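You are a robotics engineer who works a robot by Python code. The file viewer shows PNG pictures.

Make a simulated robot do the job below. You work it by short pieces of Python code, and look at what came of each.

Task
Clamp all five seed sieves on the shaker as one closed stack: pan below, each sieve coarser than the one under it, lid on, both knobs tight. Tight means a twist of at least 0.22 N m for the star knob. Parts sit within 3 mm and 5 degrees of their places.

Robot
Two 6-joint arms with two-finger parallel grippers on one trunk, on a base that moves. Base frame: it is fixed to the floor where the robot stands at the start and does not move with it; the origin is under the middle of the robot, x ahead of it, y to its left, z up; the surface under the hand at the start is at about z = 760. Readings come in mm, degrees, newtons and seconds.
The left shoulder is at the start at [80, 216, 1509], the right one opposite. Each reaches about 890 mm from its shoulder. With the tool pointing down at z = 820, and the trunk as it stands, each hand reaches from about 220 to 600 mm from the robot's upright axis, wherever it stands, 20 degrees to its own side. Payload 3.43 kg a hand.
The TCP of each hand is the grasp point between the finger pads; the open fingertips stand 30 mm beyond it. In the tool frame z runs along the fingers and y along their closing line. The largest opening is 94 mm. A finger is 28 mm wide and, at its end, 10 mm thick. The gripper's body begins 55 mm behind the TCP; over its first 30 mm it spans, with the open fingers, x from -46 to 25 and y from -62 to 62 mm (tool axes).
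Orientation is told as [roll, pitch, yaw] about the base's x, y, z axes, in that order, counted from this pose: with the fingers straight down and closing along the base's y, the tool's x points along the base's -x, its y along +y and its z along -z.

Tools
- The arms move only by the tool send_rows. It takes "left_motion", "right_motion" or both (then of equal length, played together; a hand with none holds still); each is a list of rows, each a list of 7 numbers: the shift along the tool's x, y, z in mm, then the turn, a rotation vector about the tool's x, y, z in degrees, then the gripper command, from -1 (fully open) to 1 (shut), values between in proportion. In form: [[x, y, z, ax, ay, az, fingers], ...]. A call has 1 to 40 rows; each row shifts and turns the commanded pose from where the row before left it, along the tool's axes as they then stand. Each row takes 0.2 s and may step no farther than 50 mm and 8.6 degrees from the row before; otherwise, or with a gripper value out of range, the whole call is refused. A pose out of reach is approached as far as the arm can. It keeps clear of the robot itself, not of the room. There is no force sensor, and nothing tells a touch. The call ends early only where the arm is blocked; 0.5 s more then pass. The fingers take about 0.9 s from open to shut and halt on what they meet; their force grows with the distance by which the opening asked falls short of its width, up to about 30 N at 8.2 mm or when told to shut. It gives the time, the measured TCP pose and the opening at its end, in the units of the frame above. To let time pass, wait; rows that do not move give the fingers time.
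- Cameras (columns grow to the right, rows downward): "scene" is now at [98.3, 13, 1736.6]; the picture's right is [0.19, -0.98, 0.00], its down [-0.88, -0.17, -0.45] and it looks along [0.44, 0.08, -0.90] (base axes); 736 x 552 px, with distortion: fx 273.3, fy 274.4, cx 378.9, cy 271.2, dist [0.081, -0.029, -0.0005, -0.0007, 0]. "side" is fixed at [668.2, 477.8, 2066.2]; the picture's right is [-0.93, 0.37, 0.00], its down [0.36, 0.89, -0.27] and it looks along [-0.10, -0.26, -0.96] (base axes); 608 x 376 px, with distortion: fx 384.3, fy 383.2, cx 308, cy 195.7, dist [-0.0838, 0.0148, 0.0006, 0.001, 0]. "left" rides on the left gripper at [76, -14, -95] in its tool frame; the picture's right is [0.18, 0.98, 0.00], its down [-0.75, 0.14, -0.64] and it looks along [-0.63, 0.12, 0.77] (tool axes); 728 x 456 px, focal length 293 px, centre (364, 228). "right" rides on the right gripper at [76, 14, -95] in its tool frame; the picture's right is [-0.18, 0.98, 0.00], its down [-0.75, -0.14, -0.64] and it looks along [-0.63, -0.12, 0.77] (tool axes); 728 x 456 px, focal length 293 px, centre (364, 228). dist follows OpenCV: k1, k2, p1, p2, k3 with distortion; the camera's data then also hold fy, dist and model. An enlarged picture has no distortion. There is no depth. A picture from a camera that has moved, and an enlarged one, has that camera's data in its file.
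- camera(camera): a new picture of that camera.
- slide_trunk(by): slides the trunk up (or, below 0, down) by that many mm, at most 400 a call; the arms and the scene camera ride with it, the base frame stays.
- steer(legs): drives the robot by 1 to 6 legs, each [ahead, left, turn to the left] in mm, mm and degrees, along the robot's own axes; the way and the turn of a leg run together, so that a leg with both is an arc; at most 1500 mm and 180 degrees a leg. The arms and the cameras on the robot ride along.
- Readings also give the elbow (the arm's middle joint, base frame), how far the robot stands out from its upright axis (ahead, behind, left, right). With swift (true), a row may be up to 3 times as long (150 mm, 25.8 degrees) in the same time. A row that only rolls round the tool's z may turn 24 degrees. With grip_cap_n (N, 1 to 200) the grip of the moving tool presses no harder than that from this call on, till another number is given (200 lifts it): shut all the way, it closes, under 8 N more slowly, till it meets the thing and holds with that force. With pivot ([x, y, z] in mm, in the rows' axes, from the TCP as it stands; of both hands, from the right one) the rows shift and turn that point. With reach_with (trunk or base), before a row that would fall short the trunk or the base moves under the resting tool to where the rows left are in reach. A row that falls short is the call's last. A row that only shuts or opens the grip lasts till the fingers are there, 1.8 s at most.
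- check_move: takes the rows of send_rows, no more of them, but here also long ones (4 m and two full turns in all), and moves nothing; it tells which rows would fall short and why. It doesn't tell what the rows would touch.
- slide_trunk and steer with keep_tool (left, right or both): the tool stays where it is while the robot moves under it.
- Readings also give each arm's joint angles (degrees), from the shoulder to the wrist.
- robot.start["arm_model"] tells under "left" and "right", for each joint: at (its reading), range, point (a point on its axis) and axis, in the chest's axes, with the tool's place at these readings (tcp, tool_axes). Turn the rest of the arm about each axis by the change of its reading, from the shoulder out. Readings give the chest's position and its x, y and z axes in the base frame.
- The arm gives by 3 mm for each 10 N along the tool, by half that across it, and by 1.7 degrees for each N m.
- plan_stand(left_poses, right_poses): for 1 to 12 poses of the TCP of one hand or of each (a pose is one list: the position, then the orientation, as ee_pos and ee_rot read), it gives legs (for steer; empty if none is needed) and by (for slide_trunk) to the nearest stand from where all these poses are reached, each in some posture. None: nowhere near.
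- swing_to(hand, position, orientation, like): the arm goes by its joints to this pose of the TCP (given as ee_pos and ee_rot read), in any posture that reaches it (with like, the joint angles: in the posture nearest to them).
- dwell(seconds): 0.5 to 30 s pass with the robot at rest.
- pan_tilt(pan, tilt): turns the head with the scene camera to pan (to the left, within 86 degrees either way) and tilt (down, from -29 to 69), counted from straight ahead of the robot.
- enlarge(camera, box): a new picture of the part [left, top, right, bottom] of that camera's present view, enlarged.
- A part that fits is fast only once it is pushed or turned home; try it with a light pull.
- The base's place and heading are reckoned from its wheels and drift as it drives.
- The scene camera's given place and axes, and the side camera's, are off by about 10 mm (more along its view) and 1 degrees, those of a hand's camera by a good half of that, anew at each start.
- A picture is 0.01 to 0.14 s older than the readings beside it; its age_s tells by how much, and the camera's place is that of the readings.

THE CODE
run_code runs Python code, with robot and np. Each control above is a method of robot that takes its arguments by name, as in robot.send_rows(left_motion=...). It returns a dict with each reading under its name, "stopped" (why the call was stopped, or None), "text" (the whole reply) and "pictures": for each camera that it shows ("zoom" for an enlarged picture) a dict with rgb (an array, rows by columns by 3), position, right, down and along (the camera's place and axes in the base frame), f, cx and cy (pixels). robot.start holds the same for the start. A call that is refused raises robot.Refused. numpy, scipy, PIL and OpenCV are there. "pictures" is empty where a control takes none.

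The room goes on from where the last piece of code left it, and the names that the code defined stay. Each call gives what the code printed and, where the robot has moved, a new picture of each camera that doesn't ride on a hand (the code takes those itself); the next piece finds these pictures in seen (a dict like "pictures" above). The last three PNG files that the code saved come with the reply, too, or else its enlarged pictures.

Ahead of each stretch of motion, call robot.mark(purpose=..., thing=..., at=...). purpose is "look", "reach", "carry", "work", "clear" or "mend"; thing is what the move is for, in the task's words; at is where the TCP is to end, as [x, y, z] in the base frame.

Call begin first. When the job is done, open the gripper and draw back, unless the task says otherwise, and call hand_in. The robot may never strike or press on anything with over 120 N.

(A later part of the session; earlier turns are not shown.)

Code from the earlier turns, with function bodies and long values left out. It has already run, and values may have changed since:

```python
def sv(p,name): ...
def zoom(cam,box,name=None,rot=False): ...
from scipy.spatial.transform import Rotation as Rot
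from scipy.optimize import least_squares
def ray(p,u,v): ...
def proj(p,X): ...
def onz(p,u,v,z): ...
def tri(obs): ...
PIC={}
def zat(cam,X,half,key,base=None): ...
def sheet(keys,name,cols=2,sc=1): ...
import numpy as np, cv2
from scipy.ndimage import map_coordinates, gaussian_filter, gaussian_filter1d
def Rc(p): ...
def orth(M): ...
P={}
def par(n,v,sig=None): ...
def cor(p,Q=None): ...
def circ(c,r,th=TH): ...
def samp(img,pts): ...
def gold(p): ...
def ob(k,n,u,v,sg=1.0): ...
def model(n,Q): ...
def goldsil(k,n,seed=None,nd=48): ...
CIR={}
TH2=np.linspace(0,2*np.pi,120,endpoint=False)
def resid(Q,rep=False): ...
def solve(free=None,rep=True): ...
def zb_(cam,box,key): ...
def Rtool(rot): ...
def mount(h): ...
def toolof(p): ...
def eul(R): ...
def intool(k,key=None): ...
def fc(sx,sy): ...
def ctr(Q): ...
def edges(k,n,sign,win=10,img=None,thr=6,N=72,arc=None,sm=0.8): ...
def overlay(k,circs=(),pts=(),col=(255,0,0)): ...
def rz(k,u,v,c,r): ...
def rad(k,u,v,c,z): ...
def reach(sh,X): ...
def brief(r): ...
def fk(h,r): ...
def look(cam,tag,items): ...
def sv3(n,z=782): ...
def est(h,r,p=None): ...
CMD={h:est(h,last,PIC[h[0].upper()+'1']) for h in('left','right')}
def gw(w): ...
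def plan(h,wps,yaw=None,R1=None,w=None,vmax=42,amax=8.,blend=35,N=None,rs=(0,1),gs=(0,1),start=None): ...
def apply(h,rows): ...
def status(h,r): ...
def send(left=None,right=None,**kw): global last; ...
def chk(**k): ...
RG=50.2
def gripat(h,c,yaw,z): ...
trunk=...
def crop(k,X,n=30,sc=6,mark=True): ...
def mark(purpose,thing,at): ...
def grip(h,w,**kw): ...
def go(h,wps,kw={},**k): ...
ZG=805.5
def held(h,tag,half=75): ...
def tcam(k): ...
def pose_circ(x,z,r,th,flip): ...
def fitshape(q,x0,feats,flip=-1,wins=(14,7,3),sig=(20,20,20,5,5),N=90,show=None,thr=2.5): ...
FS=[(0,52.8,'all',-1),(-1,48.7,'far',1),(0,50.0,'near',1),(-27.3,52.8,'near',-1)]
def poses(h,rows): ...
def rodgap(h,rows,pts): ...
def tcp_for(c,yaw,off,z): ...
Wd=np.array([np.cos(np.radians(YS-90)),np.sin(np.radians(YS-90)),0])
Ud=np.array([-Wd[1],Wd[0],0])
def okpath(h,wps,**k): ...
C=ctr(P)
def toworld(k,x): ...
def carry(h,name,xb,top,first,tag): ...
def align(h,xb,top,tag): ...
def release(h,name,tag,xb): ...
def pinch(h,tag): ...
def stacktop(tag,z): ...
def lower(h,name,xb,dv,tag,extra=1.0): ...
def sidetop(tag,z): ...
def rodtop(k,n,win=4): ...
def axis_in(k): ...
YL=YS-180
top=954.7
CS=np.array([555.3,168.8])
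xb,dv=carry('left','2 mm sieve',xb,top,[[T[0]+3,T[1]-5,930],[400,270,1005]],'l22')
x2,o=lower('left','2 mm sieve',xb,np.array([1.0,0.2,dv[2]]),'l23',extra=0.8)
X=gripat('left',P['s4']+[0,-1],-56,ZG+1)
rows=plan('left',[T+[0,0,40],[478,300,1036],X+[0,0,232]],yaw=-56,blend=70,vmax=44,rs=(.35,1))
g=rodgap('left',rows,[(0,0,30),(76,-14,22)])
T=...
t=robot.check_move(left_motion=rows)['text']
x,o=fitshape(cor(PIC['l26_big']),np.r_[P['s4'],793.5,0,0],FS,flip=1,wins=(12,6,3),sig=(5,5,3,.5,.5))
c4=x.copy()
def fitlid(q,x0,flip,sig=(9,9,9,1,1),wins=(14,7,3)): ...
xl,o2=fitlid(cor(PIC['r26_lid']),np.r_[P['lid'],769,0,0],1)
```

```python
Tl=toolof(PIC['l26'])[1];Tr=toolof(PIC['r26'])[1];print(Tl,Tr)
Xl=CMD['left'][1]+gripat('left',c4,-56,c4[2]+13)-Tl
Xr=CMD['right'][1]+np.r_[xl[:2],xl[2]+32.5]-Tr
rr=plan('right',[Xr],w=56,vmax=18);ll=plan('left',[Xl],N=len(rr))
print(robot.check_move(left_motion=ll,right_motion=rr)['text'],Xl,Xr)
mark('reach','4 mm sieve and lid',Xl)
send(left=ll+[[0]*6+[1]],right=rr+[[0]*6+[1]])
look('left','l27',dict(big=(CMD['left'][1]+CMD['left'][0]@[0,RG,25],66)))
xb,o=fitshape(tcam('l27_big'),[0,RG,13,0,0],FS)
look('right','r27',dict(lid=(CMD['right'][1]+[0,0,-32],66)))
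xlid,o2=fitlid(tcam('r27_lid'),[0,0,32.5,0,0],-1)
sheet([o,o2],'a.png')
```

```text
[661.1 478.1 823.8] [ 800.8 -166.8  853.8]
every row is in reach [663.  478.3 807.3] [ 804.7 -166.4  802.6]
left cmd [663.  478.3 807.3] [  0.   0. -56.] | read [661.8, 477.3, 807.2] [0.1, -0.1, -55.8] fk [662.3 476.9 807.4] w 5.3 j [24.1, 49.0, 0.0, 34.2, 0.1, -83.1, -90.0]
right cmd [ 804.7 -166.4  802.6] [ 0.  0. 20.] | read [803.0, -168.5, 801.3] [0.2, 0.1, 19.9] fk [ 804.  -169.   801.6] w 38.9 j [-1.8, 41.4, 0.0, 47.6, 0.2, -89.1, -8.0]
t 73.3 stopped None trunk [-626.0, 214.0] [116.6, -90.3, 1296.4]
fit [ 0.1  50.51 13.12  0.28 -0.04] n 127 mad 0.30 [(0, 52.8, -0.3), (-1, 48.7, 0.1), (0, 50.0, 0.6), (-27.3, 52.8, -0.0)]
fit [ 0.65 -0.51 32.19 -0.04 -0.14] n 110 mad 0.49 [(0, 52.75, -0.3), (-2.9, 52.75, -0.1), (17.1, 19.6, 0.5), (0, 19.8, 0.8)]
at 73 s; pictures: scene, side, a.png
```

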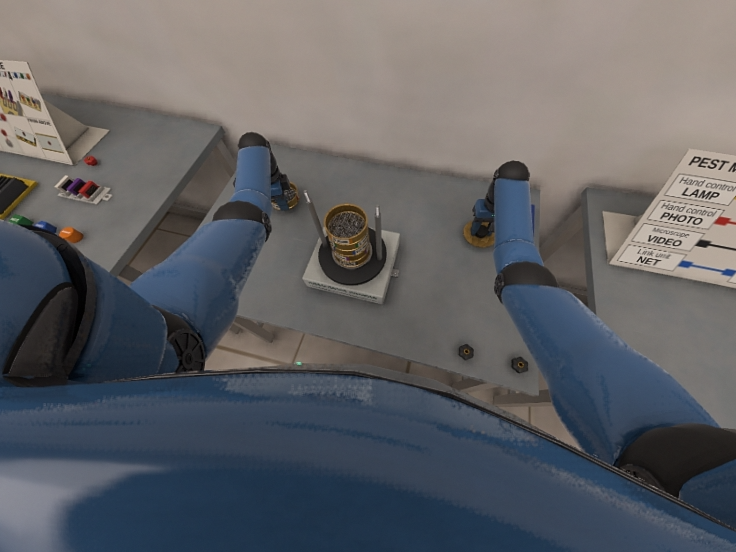

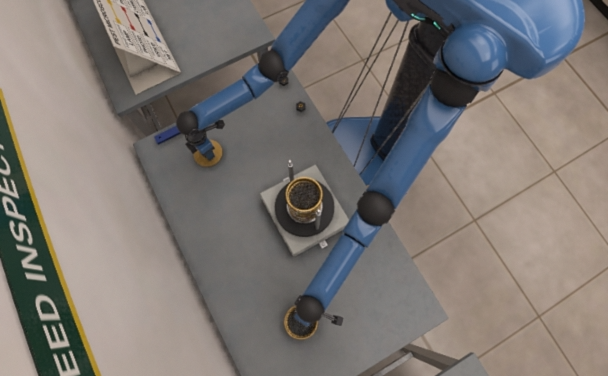

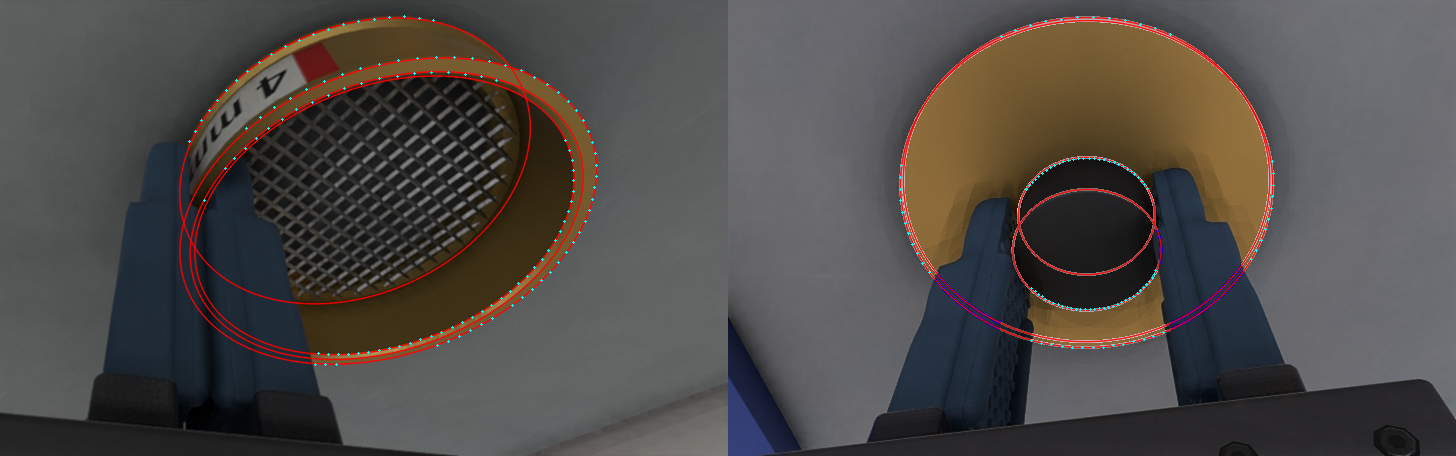

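```python
top=982.7;CS=np.array([555.3,169.0])
X=tcp_for(CS,YL,xb,top+34.5+6+xb[2]);mark('carry','4 mm sieve',X-[0,0,12])
trunk(214)
rows=plan('left',[[415,315,1030],X-92*Wd+25*Ud+[0,0,0.5],X],yaw=YL,blend=60,rs=(.05,.6))
g=rodgap('left',rows,[(0,50,53),(76,-14,22),(-35,0,30)]);print(len(rows),g)
t=robot.check_move(left_motion=rows)['text'];print(t)
if 'short' not in t and min(g)>12:
    send(left=rows);xb,dv=align('left',xb,top,'l28');print(dv,axis_in('l28_low'))
```

```text
left cmd [ 663.   478.3 1021.3] [  0.   0. -56.] | read [663.2, 477.4, 1021.0] [-0.1, -0.2, -55.9] fk [ 663.2  477.2 1020.1] w 5.3 j [24.1, 49.1, 0.0, 34.5, 0.1, -83.6, -90.0]
right cmd [ 804.7 -166.4 1016.6] [ 0.  0. 20.] | read [803.4, -167.7, 1013.9] [0.2, 0.1, 19.9] fk [ 804.3 -169.1 1012.9] w 38.9 j [-1.8, 41.3, 0.0, 48.0, 0.2, -89.4, -8.0]
t 76.6 None [-840.0, 0.0] [117.4, -90.2, 1507.0]
18 [20.7, 35.9, 31.2]
every row is in reach
left cmd [ 505.2  162.4 1036.3] [  0.    0.  -82.7] | read [504.6, 161.2, 1035.5] [0.1, 0.0, -82.9] fk [ 505.2  160.5 1034.5] w 5.3 j [-5.9, 0.8, 0.0, 113.0, 0.0, -113.6, -86.9]
t 80.5 stopped None trunk [-840.0, 0.0] [116.9, -90.6, 1507.0]
fit [ 0.15 50.38 13.21  0.28  0.09] n 97 mad 0.22 [(0, 52.8, -0.3), (-1, 48.7, 0.1), (0, 50.0, 0.5)]
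fit [554.11 168.94 982.73   0.     0.  ] n 12 mad 0.40 [(0, 50.0, 0.1)]
held [ 554.2  167.9 1020.3] below [554.1 168.9 982.7]
fit [554.29 168.51 840.8    0.    -0.  ] n 5 mad 0.10 [(0, 58.05, 0.1)]
[ -0.1   1.  -37.6] [554.3 168.5]
at 81 s; pictures: scene, side, a.png
```

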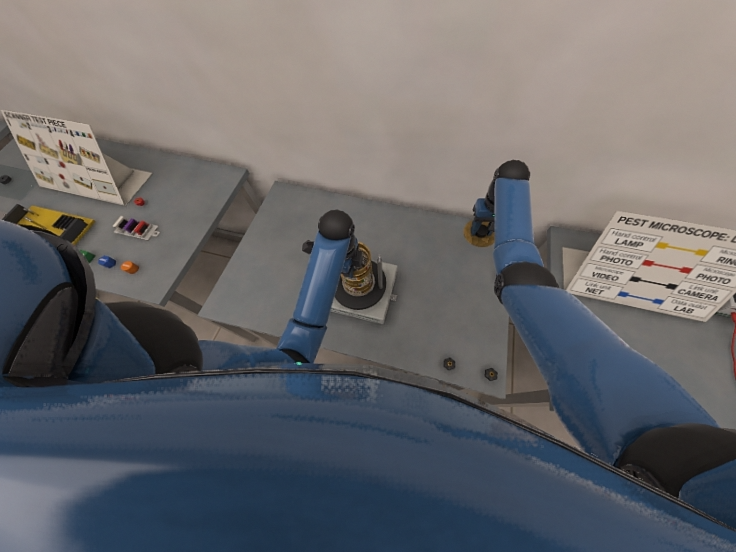

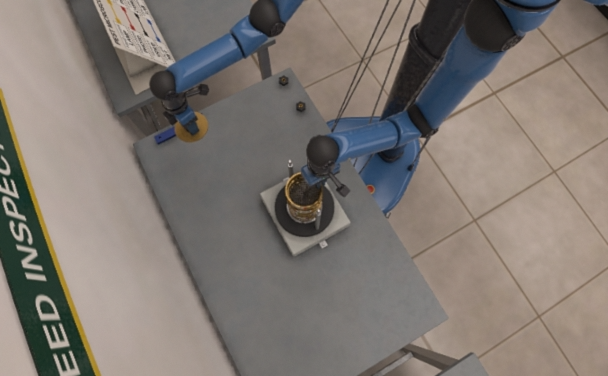

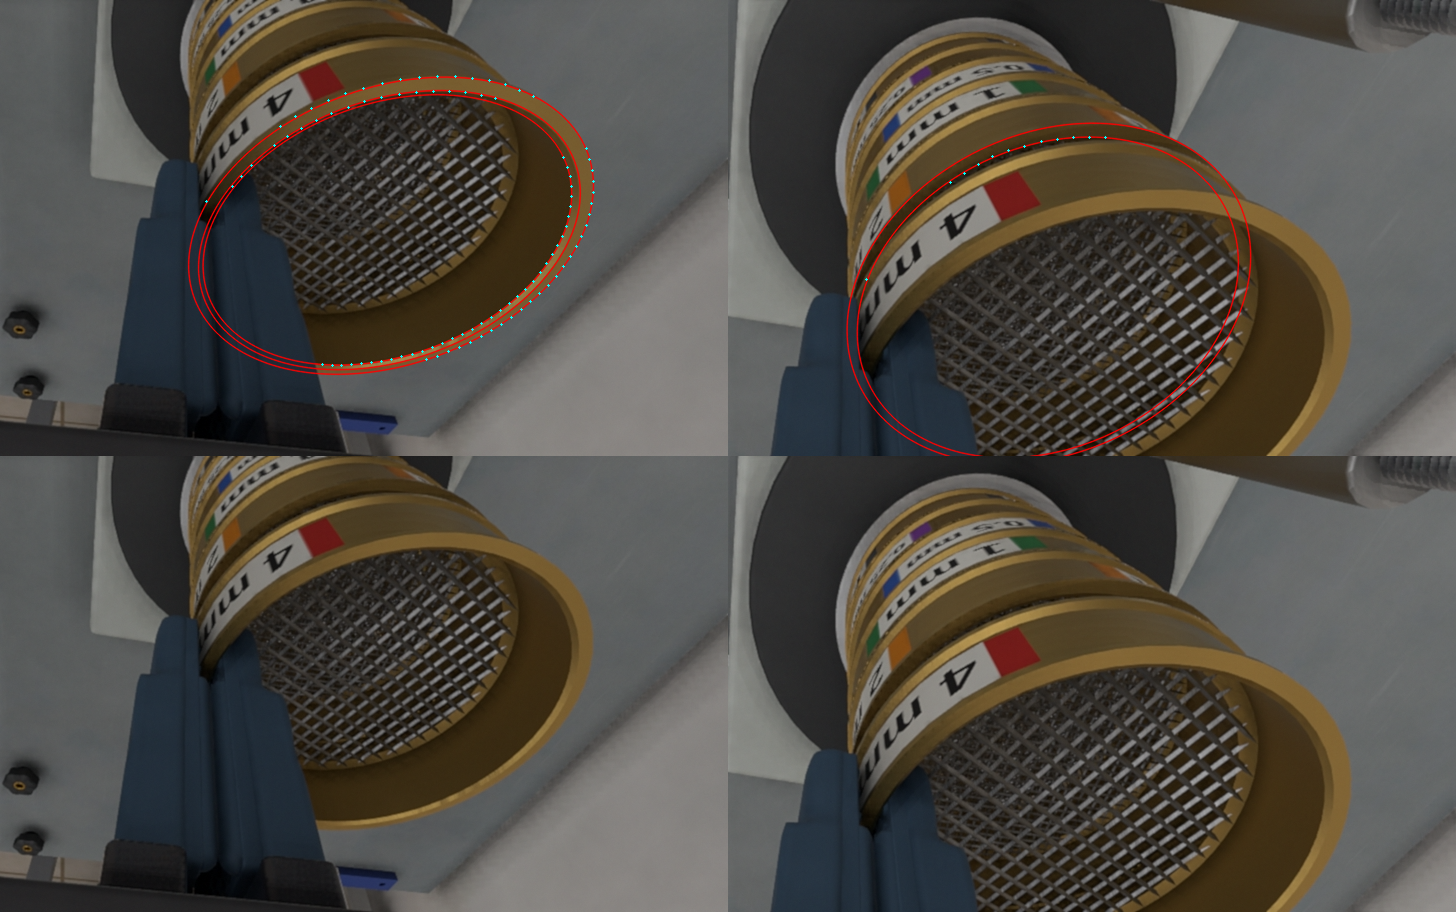

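```python
T=CMD['left'][1].copy();X=T+[0.1,0.7,-11.2];mark('carry','4 mm sieve',X)
go('left',[T+[0.1,0.7,-2.5],X],vmax=4,blend=1)
look('left','l29',dict(big=(CMD['left'][1]+CMD['left'][0]@[0,RG,32],70),low=(np.r_[CS,top]+30*Ud,55)))
x2,o=fitshape(tcam('l29_big'),xb,FS[:3],wins=(9,5,3));print('held',toworld('l29',x2),'axis',axis_in('l29_low'))
look('right','r29',dict(stack=(np.r_[C,930],90)))
sheet([o,'l29_low','r29_stack','r29'],'a.png')
```

```text
left cmd [ 505.3  163.1 1025.1] [  0.    0.  -82.7] | read [504.1, 163.2, 1025.4] [0.2, 0.0, -82.9] fk [ 504.   164.3 1024.2] w 5.3 j [-5.5, 0.2, 0.0, 111.6, 0.0, -111.6, -87.2]
t 81.8 stopped None trunk [-840.0, 0.0] [116.5, -89.1, 1507.8]
fit [ 0.14 50.39 13.18  0.36  0.05] n 102 mad 0.20 [(0, 52.8, -0.2), (-1, 48.7, 0.1), (0, 50.0, 0.4)]
fit [555.63 168.08 840.8    0.     0.  ] n 8 mad 0.04 [(0, 58.05, 0.0)]
held [ 554.8  169.9 1011.6] axis [555.6 168.1]
at 82 s; pictures: scene, side, a.png
```

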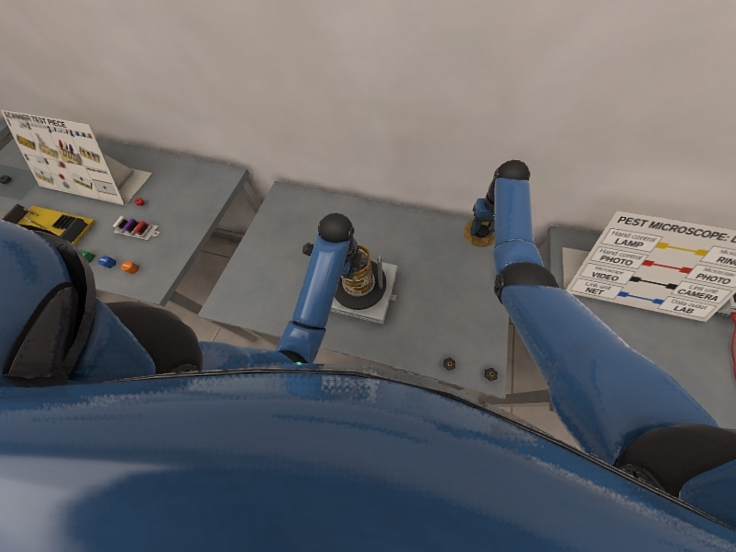

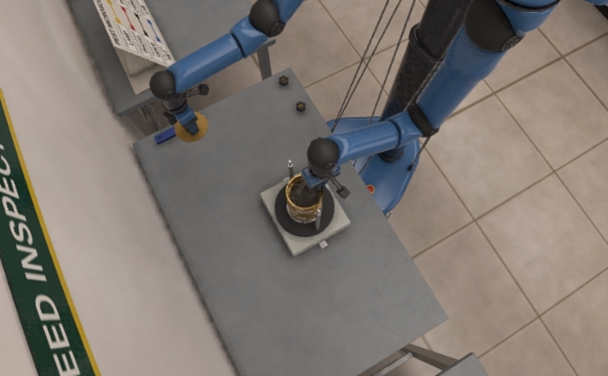

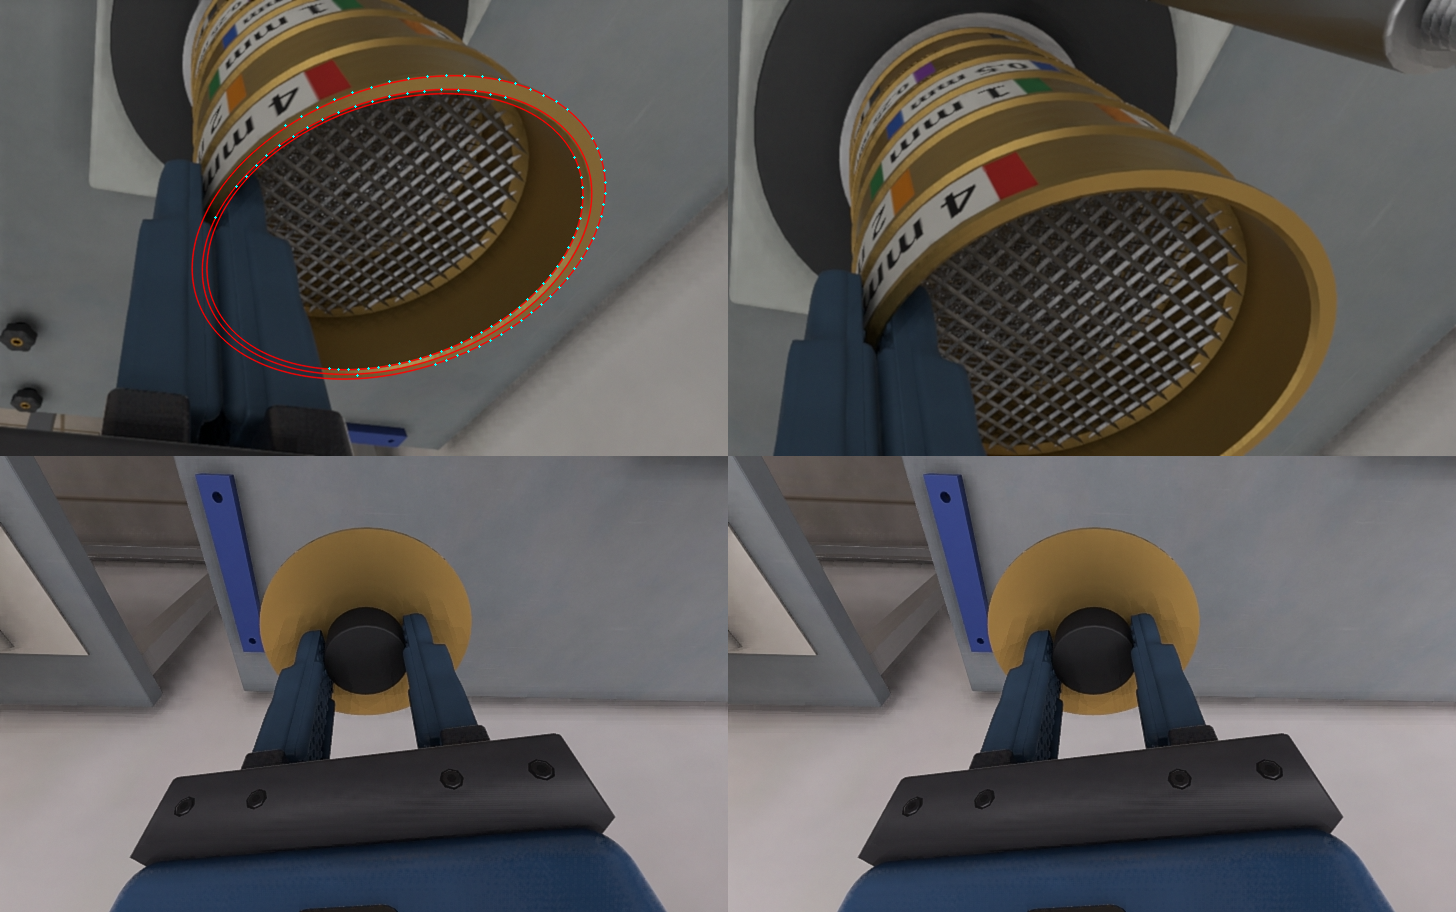

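```python
release('left','4 mm sieve','l30',x2)
def virt(h,T,yaw):
    R=Rtool([0,0,yaw]);Rm,tm=mount(h);M=R@Rm
    return cor(dict(cam=h,position=np.array(T)+R@tm,right=M[:,0],down=M[:,1],along=M[:,2],f=293.1,cx=364,cy=228))
for T in([600,520,1118],[640,500,1118],[540,560,1118],[700,470,1118]):
    for yaw in(-70,-60,-50,-40):
        q=virt('left',T,yaw);print(T,yaw,proj(q,[P['rodL']+[0,0,15],P['rodL']-[0,0,30],P['rodR']+[0,0,15],P['rodR']-[0,0,30]]).round().astype(int).tolist(),reach([157,137,1507],T))
```

```text
left cmd [ 505.3  163.1 1025.1] [  0.    0.  -82.7] | read [504.6, 163.7, 1024.9] [0.1, 0.0, -82.9] fk [ 504.9  163.8 1025.5] w 21.8 j [-5.6, 0.4, 0.0, 111.6, 0.0, -111.8, -87.2]
t 82.5 stopped None trunk [-840.0, 0.0] [116.3, -89.1, 1507.8]
fit [ 0.35 50.   14.55  0.4   0.19] n 106 mad 0.23 [(0, 52.8, -0.3), (-1, 48.7, 0.1), (0, 50.0, 0.4)]
released [ 554.   170.1 1009.9]
[600, 520, 1118] -70 [[173, 373], [194, 330], [172, 426], [189, 389]] r 586 D 614 j2 42 j4 65 j6 107.2
[600, 520, 1118] -60 [[118, 355], [148, 310], [105, 412], [129, 373]] r 586 D 614 j2 42 j4 65 j6 107.2
[600, 520, 1118] -50 [[57, 329], [98, 284], [27, 392], [62, 350]] r 586 D 614 j2 42 j4 65 j6 107.2
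[600, 520, 1118] -40 [[-14, 294], [42, 248], [-68, 362], [-18, 318]] r 586 D 614 j2 42 j4 65 j6 107.2
[640, 500, 1118] -70 [[126, 354], [155, 309], [139, 416], [159, 377]] r 604 D 632 j2 46 j4 58 j6 103.8
[640, 500, 1118] -60 [[67, 329], [106, 283], [67, 398], [97, 357]] r 604 D 632 j2 46 j4 58 j6 103.8
[640, 500, 1118] -50 [[-1, 294], [53, 248], [-17, 373], [25, 330]] r 604 D 632 j2 46 j4 58 j6 103.8
[640, 500, 1118] -40 [[-82, 246], [-6, 202], [-124, 335], [-61, 290]] r 604 D 632 j2 46 j4 58 j6 103.8
[540, 560, 1118] -70 [[227, 400], [241, 359], [214, 442], [226, 406]] r 571 D 600 j2 40 j4 70 j6 109.6
[540, 560, 1118] -60 [[174, 388], [194, 346], [150, 432], [168, 395]] r 571 D 600 j2 40 j4 70 j6 109.6
[540, 560, 1118] -50 [[117, 371], [145, 328], [78, 416], [104, 378]] r 571 D 600 j2 40 j4 70 j6 109.6
[540, 560, 1118] -40 [[51, 347], [90, 303], [-8, 394], [29, 353]] r 571 D 600 j2 40 j4 70 j6 109.6
[700, 470, 1118] -70 [[36, 316], [82, 270], [78, 397], [107, 356]] r 637 D 663 j2 55 j4 41 j6 95.7
[700, 470, 1118] -60 [[-37, 276], [26, 230], [-3, 372], [38, 329]] r 637 D 663 j2 55 j4 41 j6 95.7
[700, 470, 1118] -50 [[-126, 219], [-38, 176], [-104, 336], [-44, 291]] r 637 D 663 j2 55 j4 41 j6 95.7
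[700, 470, 1118] -40 [[-240, 134], [-111, 102], [-239, 281], [-146, 235]] r 637 D 663 j2 55 j4 41 j6 95.7
at 83 s; pictures: scene, side, 361_zoom.png
```

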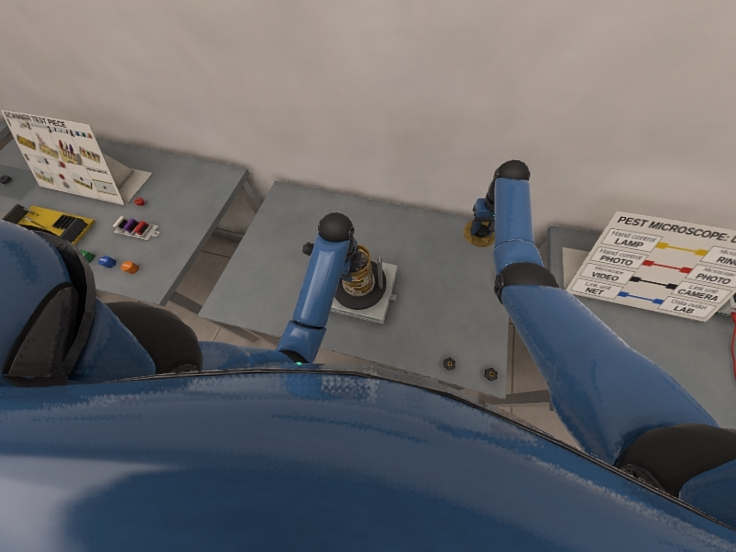

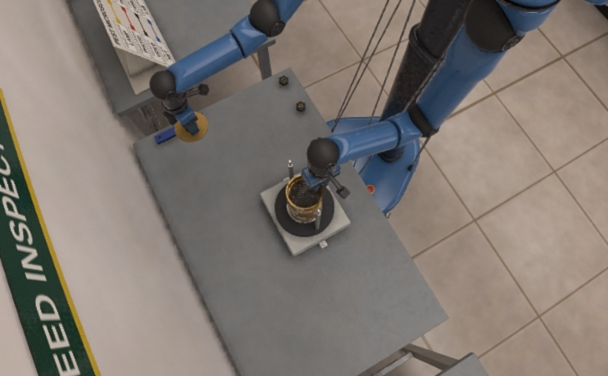

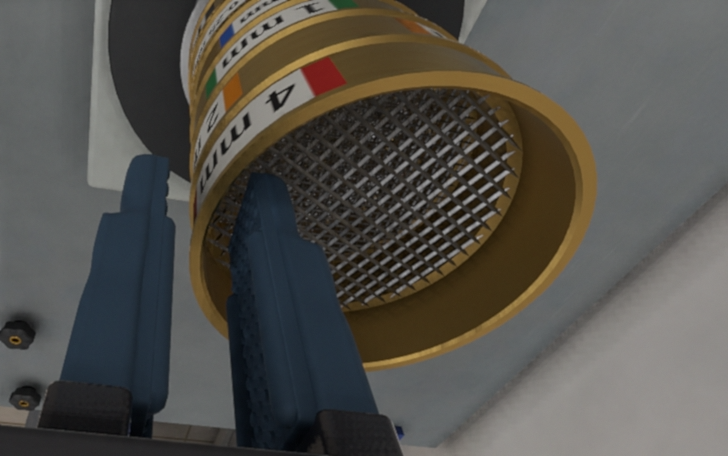

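```python
def retilt(h,rows,fn):
    "add a small lean (world rotation vector, deg) to each pose of a path"
    ps=poses(h,rows);R,T=CMD[h];out=[]
    for i,((R1,T1),row) in enumerate(zip(ps,rows)):
        R1=Rot.from_rotvec(np.radians(fn(i,len(rows)))).as_matrix()@R1
        out.append([float(x) for x in np.r_[R.T@(T1-T),np.degrees(Rot.from_matrix(R.T@R1).as_rotvec()),row[6]]]);R,T=R1,T1
    return out
T=CMD['left'][1];X=np.array([620,510,1124.])
rows=plan('left',[T+[0,0,29],[482,290,1046],[560,430,1085],X],yaw=-55,w=44,blend=60,vmax=44,rs=(.4,1),gs=(.5,1))
rows=retilt('left',rows,lambda i,n:np.array([.15,-1,0])*np.interp(i,[-1,1,6,10],[0,4,4,0]))
for R,T in poses('left',rows): print(T,eul(R))
g=rodgap('left',rows,[(0,0,30)]);print(g)
t=robot.check_move(left_motion=rows)['text'];print(t)
```

```text
[ 505.3  163.4 1030.1] [  2.    0.  -82.6]
[ 504.   170.4 1042.6] [  4.    0.1 -82.6]
[ 499.7  193.5 1050.1] [  4.    0.1 -82.6]
[ 493.5  227.7 1050. ] [  4.    0.1 -82.6]
[ 490.   269.  1049.3] [  4.    0.1 -82.6]
[ 497.   309.8 1053.4] [  4.    0.1 -82.4]
[ 513.8  347.  1061.9] [  4.   -0.1 -79.7]
[ 533.5  382.5 1071.8] [  3.   -0.3 -75.8]
[ 554.1  417.1 1082.8] [  2.   -0.3 -71.9]
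[ 575.8  450.2 1095.6] [  1.   -0.2 -68.1]
[ 595.   476.6 1107.7] [  0.    0.  -64.2]
[ 608.9  495.2 1116.8] [  0.    0.  -60.3]
[ 617.2  506.3 1122.2] [  0.    0.  -56.5]
[ 620.  510. 1124.] [  0.   0. -55.]
[19.5]
every row is in reach
at 83 s; pictures: scene, side
```

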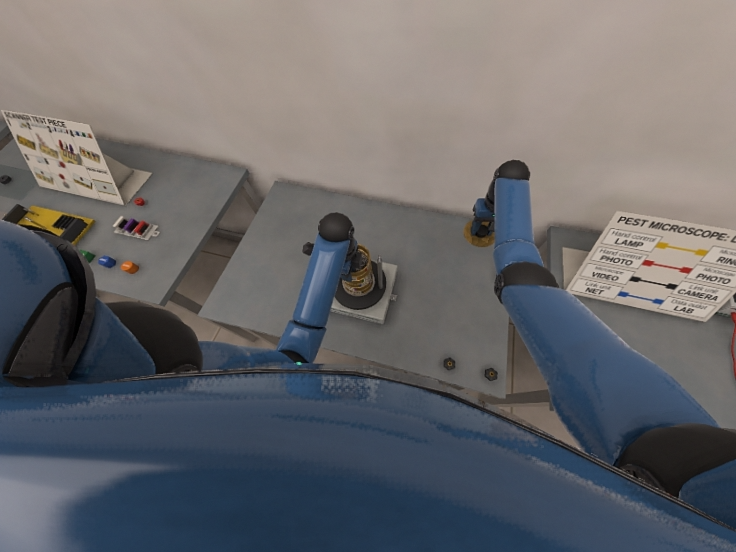

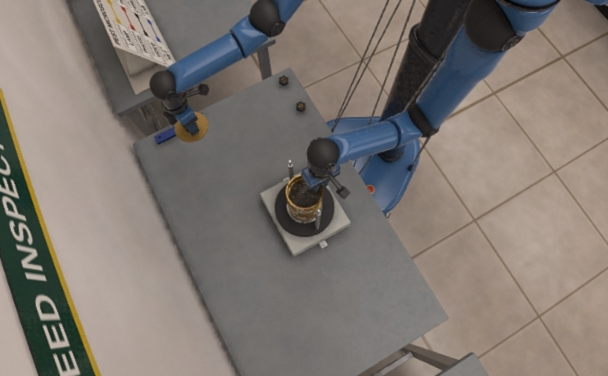

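```python
R0c,T=CMD['left'];up=plan('left',[T+[0,0,24]],N=2)
rows=up+plan('left',[[482,290,1052],[560,430,1085],X],yaw=-55,w=44,blend=60,vmax=44,rs=(.35,1),gs=(.5,1),start=(R0c,T+[0,0,24]))
rows=retilt('left',rows,lambda i,n:np.array([.15,-1,0])*np.interp(i,[-1,1,7,11],[0,4,4,0]))
t=robot.check_move(left_motion=rows)['text'];print(t,rodgap('left',rows,[(0,0,30)]))
if 'short' not in t:
    mark('clear','4 mm sieve',X);send(left=rows)
    xs=stacktop('c31',1010.8);print(axis_in('c31_shk'))
    look('left','l31',dict(stack=(np.r_[C,950],110),rodL=(P['rodL']-[0,0,20],30)))
    look('right','r31',dict(lid=(CMD['right'][1]+[0,0,-32],66)))
    xlid,o2=fitlid(tcam('r31_lid'),xlid,-1)
    sheet([PIC['l31']['rgb'][::-1,::-1],PIC['l31_stack']['rgb'][::-1,::-1],PIC['l31_rodL']['rgb'][::-1,::-1],o2],'a.png')
```

```text
every row is in reach [17.3]
left cmd [ 620.  510. 1124.] [  0.   0. -55.] | read [619.7, 510.6, 1121.9] [0.0, -0.2, -55.2] fk [ 620.4  511.3 1123.4] w 44.0 j [29.0, 44.4, 0.0, 61.9, 0.2, -106.3, -94.0]
t 85.9 stopped None trunk [-840.0, 0.0] [116.4, -88.9, 1507.8]
fit [ 554.93  170.51 1011.23   -0.01    0.31] n 154 mad 0.17 [(0, 52.8, -0.0), (-1, 48.7, -0.1), (0, 50.0, 0.3)]
fit [556.54 169.22 840.8    0.     0.  ] n 30 mad 0.05 [(0, 58.05, -0.0)]
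[556.5 169.2]
fit [ 0.58 -0.37 32.36  0.01  0.02] n 102 mad 0.41 [(0, 52.75, -0.2), (-2.9, 52.75, -0.3), (17.1, 19.6, 0.3), (0, 19.8, 0.7)]
at 86 s; pictures: scene, side, c.png, a.png
```

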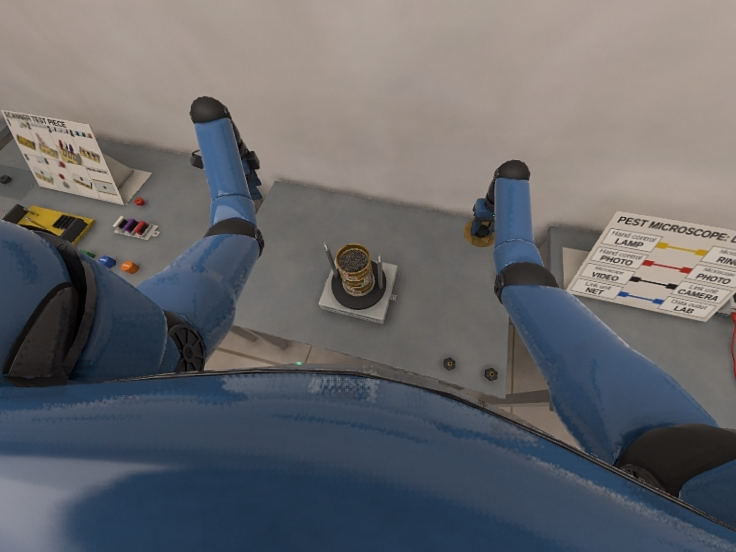

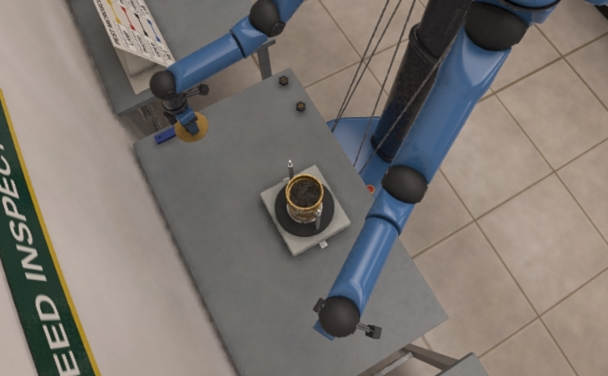

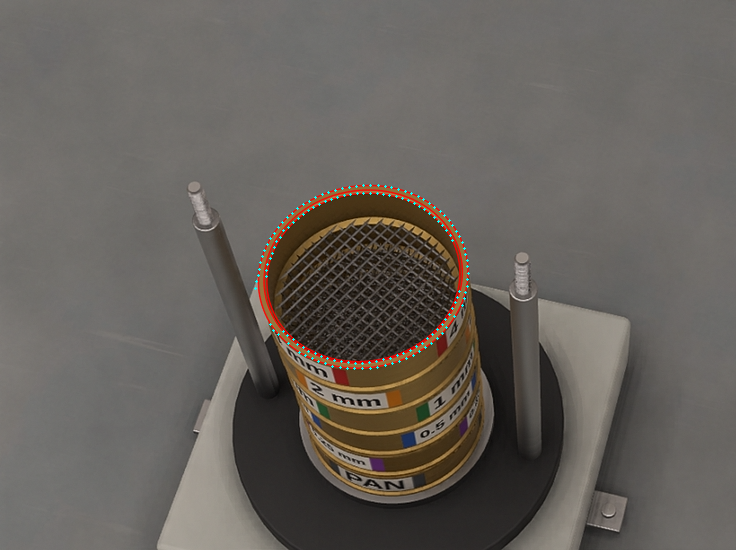

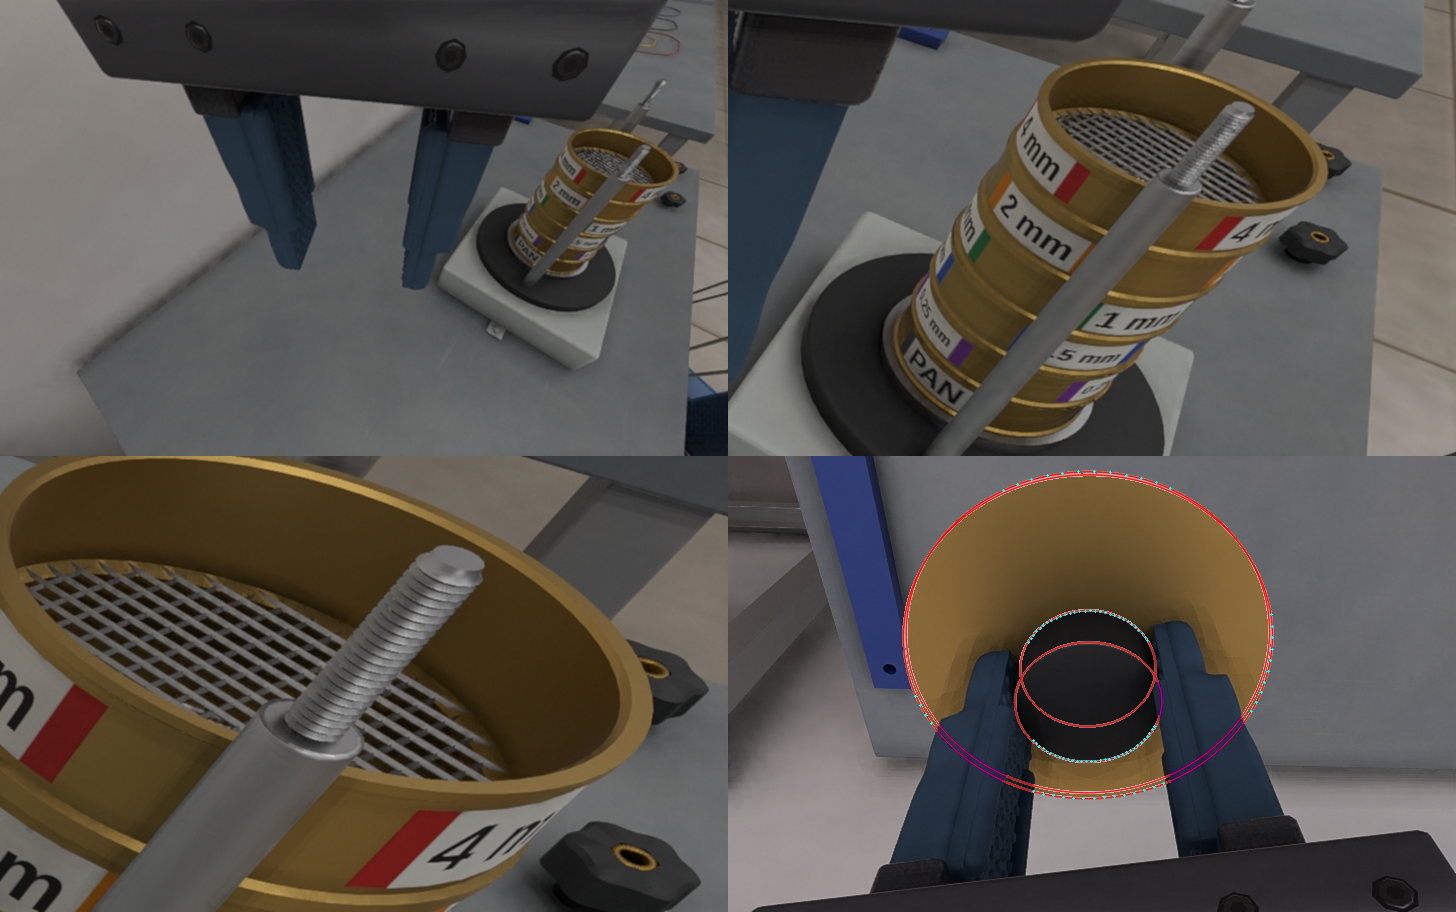

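```python
top=1010.7;CS=np.array([554.8,170.3])
X=tcp_for(CS,20,xlid,1061.5)
rows=plan('right',[X+88*Wd-25*Ud+[0,0,3],X],yaw=20,blend=60,vmax=42)
g=rodgap('right',rows,[(0,0,53)]);t=robot.check_move(right_motion=rows)['text'];print(len(rows),g,t)
if 'short' not in t and min(g)>12:
    mark('carry','lid',X-[0,0,14]);send(right=rows)
    look('right','r32',dict(lid=(CMD['right'][1]+[0,0,-42],75)))
    xlid,o1=fitlid(tcam('r32_lid'),xlid,-1,wins=(5,3),sig=(.5,.5,.5,.2,.2))
    xr,o2=fitshape(cor(PIC['r32_lid']),np.r_[CS,top,0,0],[(0,52.8,'near',-1),(0,50.0,'near',1),(-27.3,52.8,'near',-1)],flip=1,wins=(9,4),sig=(5,5,.6,.05,.05),thr=3)
    print('held',toworld('r32',xlid),'below',xr[:3])
    look('left','l32',dict(stack=(np.r_[C,1020],50)))
    sheet([PIC['r32_lid']['rgb'],o2,'r32',PIC['l32_stack']['rgb'][::-1,::-1]],'a.png')
```

```text
16 [19.9] every row is in reach
right cmd [ 555.2  170.8 1061.5] [ 0.  0. 20.] | read [555.1, 167.9, 1059.3] [0.2, 0.1, 19.9] fk [ 554.2  168.8 1059.2] w 38.9 j [-44.7, 35.4, 0.0, 66.7, 0.2, -102.1, 34.9]
t 89.6 stopped None trunk [-840.0, 0.0] [116.1, -88.7, 1507.8]
fit [ 0.11 -0.55 32.92  0.07 -0.15] n 110 mad 0.40 [(0, 52.75, -0.6), (-2.9, 52.75, 0.4), (17.1, 19.6, 0.4), (0, 19.8, 0.1)]
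fit [ 554.27  174.2  1010.66    0.     -0.  ] n 14 mad 1.61 [(0, 52.8, -0.2), (0, 50.0, -1.8), (-27.3, 52.8, 2.0)]
held [ 554.4  169.1 1026.6] below [ 554.3  174.2 1010.7]
at 90 s; pictures: scene, side, a.png
```

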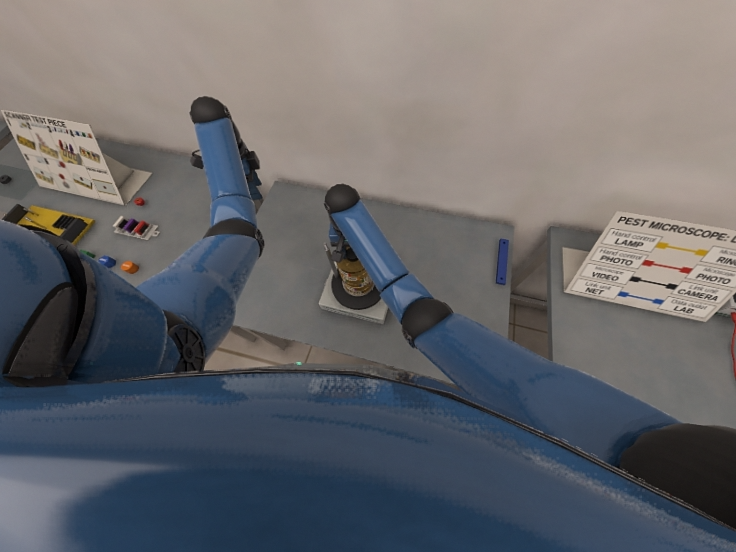

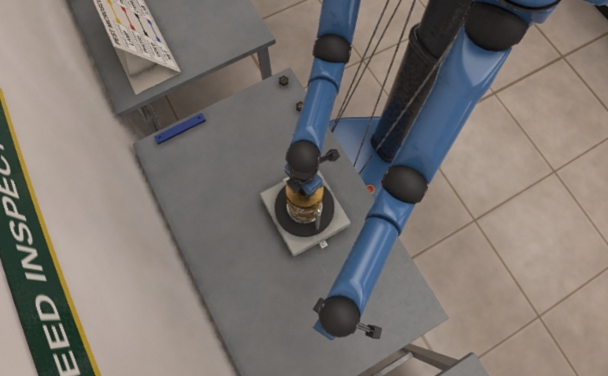

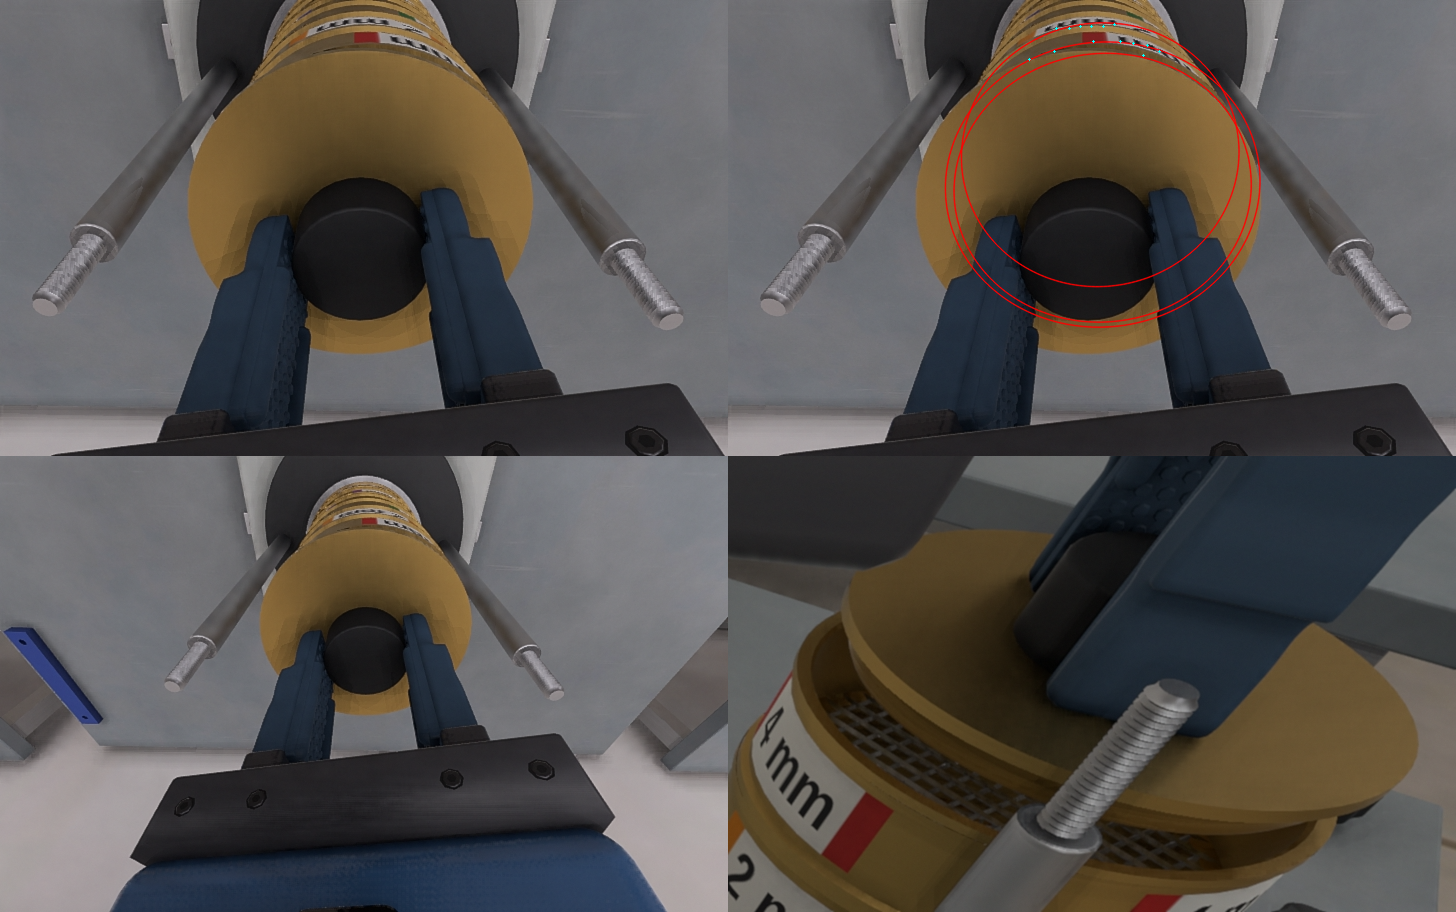

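```python
look('right','r32',dict(rodR=(P['rodR'],8),rodL=(P['rodL'],8)))
SP=np.linalg.norm(P['rodR']-P['rodL']);print(SP)
sheet([overlay('r32_rodR',[(P['rodR'],3)]),overlay('r32_rodL',[(P['rodL'],3)])],'a.png')
def rods2(qa,a,qb,b_):
    def F(z): return np.linalg.norm(onz(qa,*a,z[0])-onz(qb,*b_,z[0]))-SP
    z=least_squares(F,[1061.]).x[0];A,B=onz(qa,*a,z),onz(qb,*b_,z);d=B-A
    print('R',A,'L',B,'mid',np.array2string((A+B)/2,precision=2),'yaw %.2f'%np.degrees(np.arctan2(d[1],d[0])));return A,B
q=cor(PIC['r32_lid']);A,B=rods2(q,(45,307),q,(670,321))
```

```text
164.07385574082173
R [ 566.3   88.6 1061.8] L [ 545.7  251.4 1061.8] mid [ 556.    169.99 1061.77] yaw 97.24
at 90 s; pictures: a.png
```

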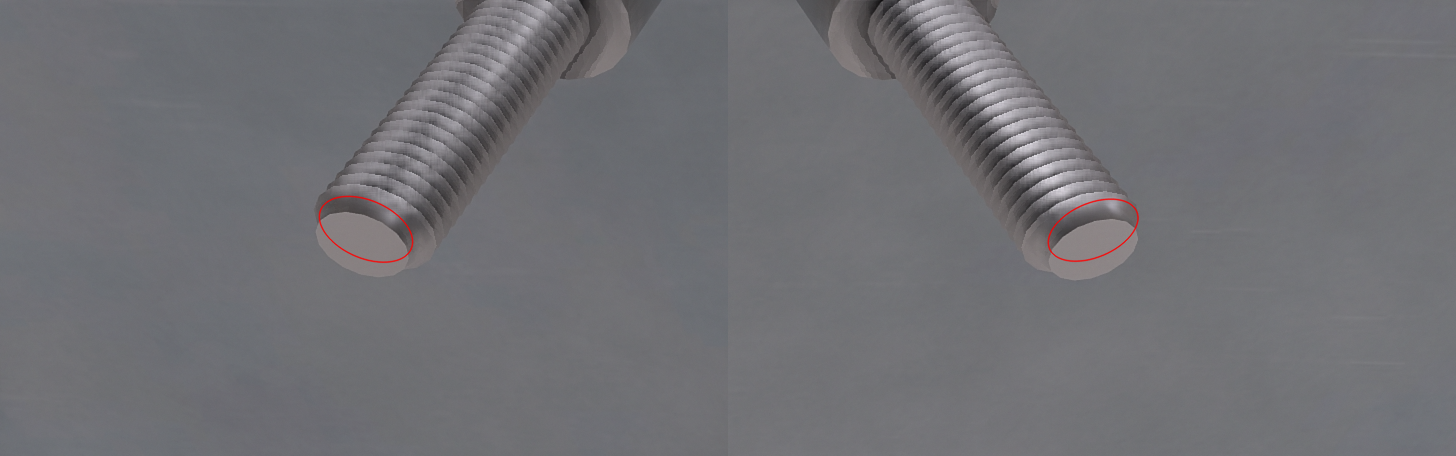

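```python
T=CMD['right'][1].copy();X=T+[1.3,1.6,-15];mark('carry','lid',X)
go('right',[T+[1.3,1.6,-4],X],vmax=4,blend=2)
look('right','r33',dict(lid=(CMD['right'][1]+[0,0,-42],75),rodR=(P['rodR'],8),rodL=(P['rodL'],8)))
x2,o1=fitlid(tcam('r33_lid'),xlid,-1,wins=(8,4,3),sig=(1,1,2,.3,.3));print('held',toworld('r33',x2))
look('left','l33',dict(stack=(np.r_[C,1015],50)))
def rodface(k,n):
    "centre of the flat top of a rod"
    p=PIC[k];q=cor(p);c=proj(q,P[n])[0];g=gaussian_filter(p['rgb'].astype(float).mean(2),1.2)
    gy,gx=np.gradient(g);gm=np.hypot(gx,gy);best=None
    e=proj(q,circ(P[n],3.08,TH2))-c;inner=e*.7
    for du in range(-45,46,1):
        for dv_ in range(-45,46,1):
            sc=np.minimum(samp(gm,e+c+(du,dv_)),4).mean()-2*samp(gm,inner[::4]+c+(du,dv_)).mean()
            if best is None or sc>best[0]: best=(sc,du,dv_)
    uv=c+best[1:];im=p['rgb'].copy();cv2.polylines(im,[np.int32((e+uv)*16)],True,(255,0,0),1,cv2.LINE_AA,4);return uv,im
a,i1=rodface('r33_rodR','rodR');b_,i2=rodface('r33_rodL','rodL')
A,B=rods2(cor(PIC['r33_rodR']),a,cor(PIC['r33_rodL']),b_)
sheet([o1,PIC['l33_stack']['rgb'][::-1,::-1],i1,i2],'a.png')
```

```text
right cmd [ 556.5  172.4 1046.5] [ 0.  0. 20.] | read [554.8, 171.3, 1044.8] [0.2, 0.1, 19.9] fk [ 555.7  172.3 1045.9] w 38.9 j [-44.8, 35.9, 0.0, 63.4, 0.2, -99.2, 35.0]
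t 91.0 stopped None trunk [-840.0, 0.0] [116.1, -88.8, 1507.9]
fit [ 0.16 -0.54 32.87  0.14 -0.15] n 109 mad 0.36 [(0, 52.75, -0.5), (-2.9, 52.75, 0.0), (17.1, 19.6, 0.4), (0, 19.8, 0.2)]
held [ 554.8  170.9 1012.8]
R [ 565.3   87.6 1062.1] L [ 544.9  250.4 1062.1] mid [ 555.08  169.03 1062.08] yaw 97.13
at 91 s; pictures: scene, side, a.png
```

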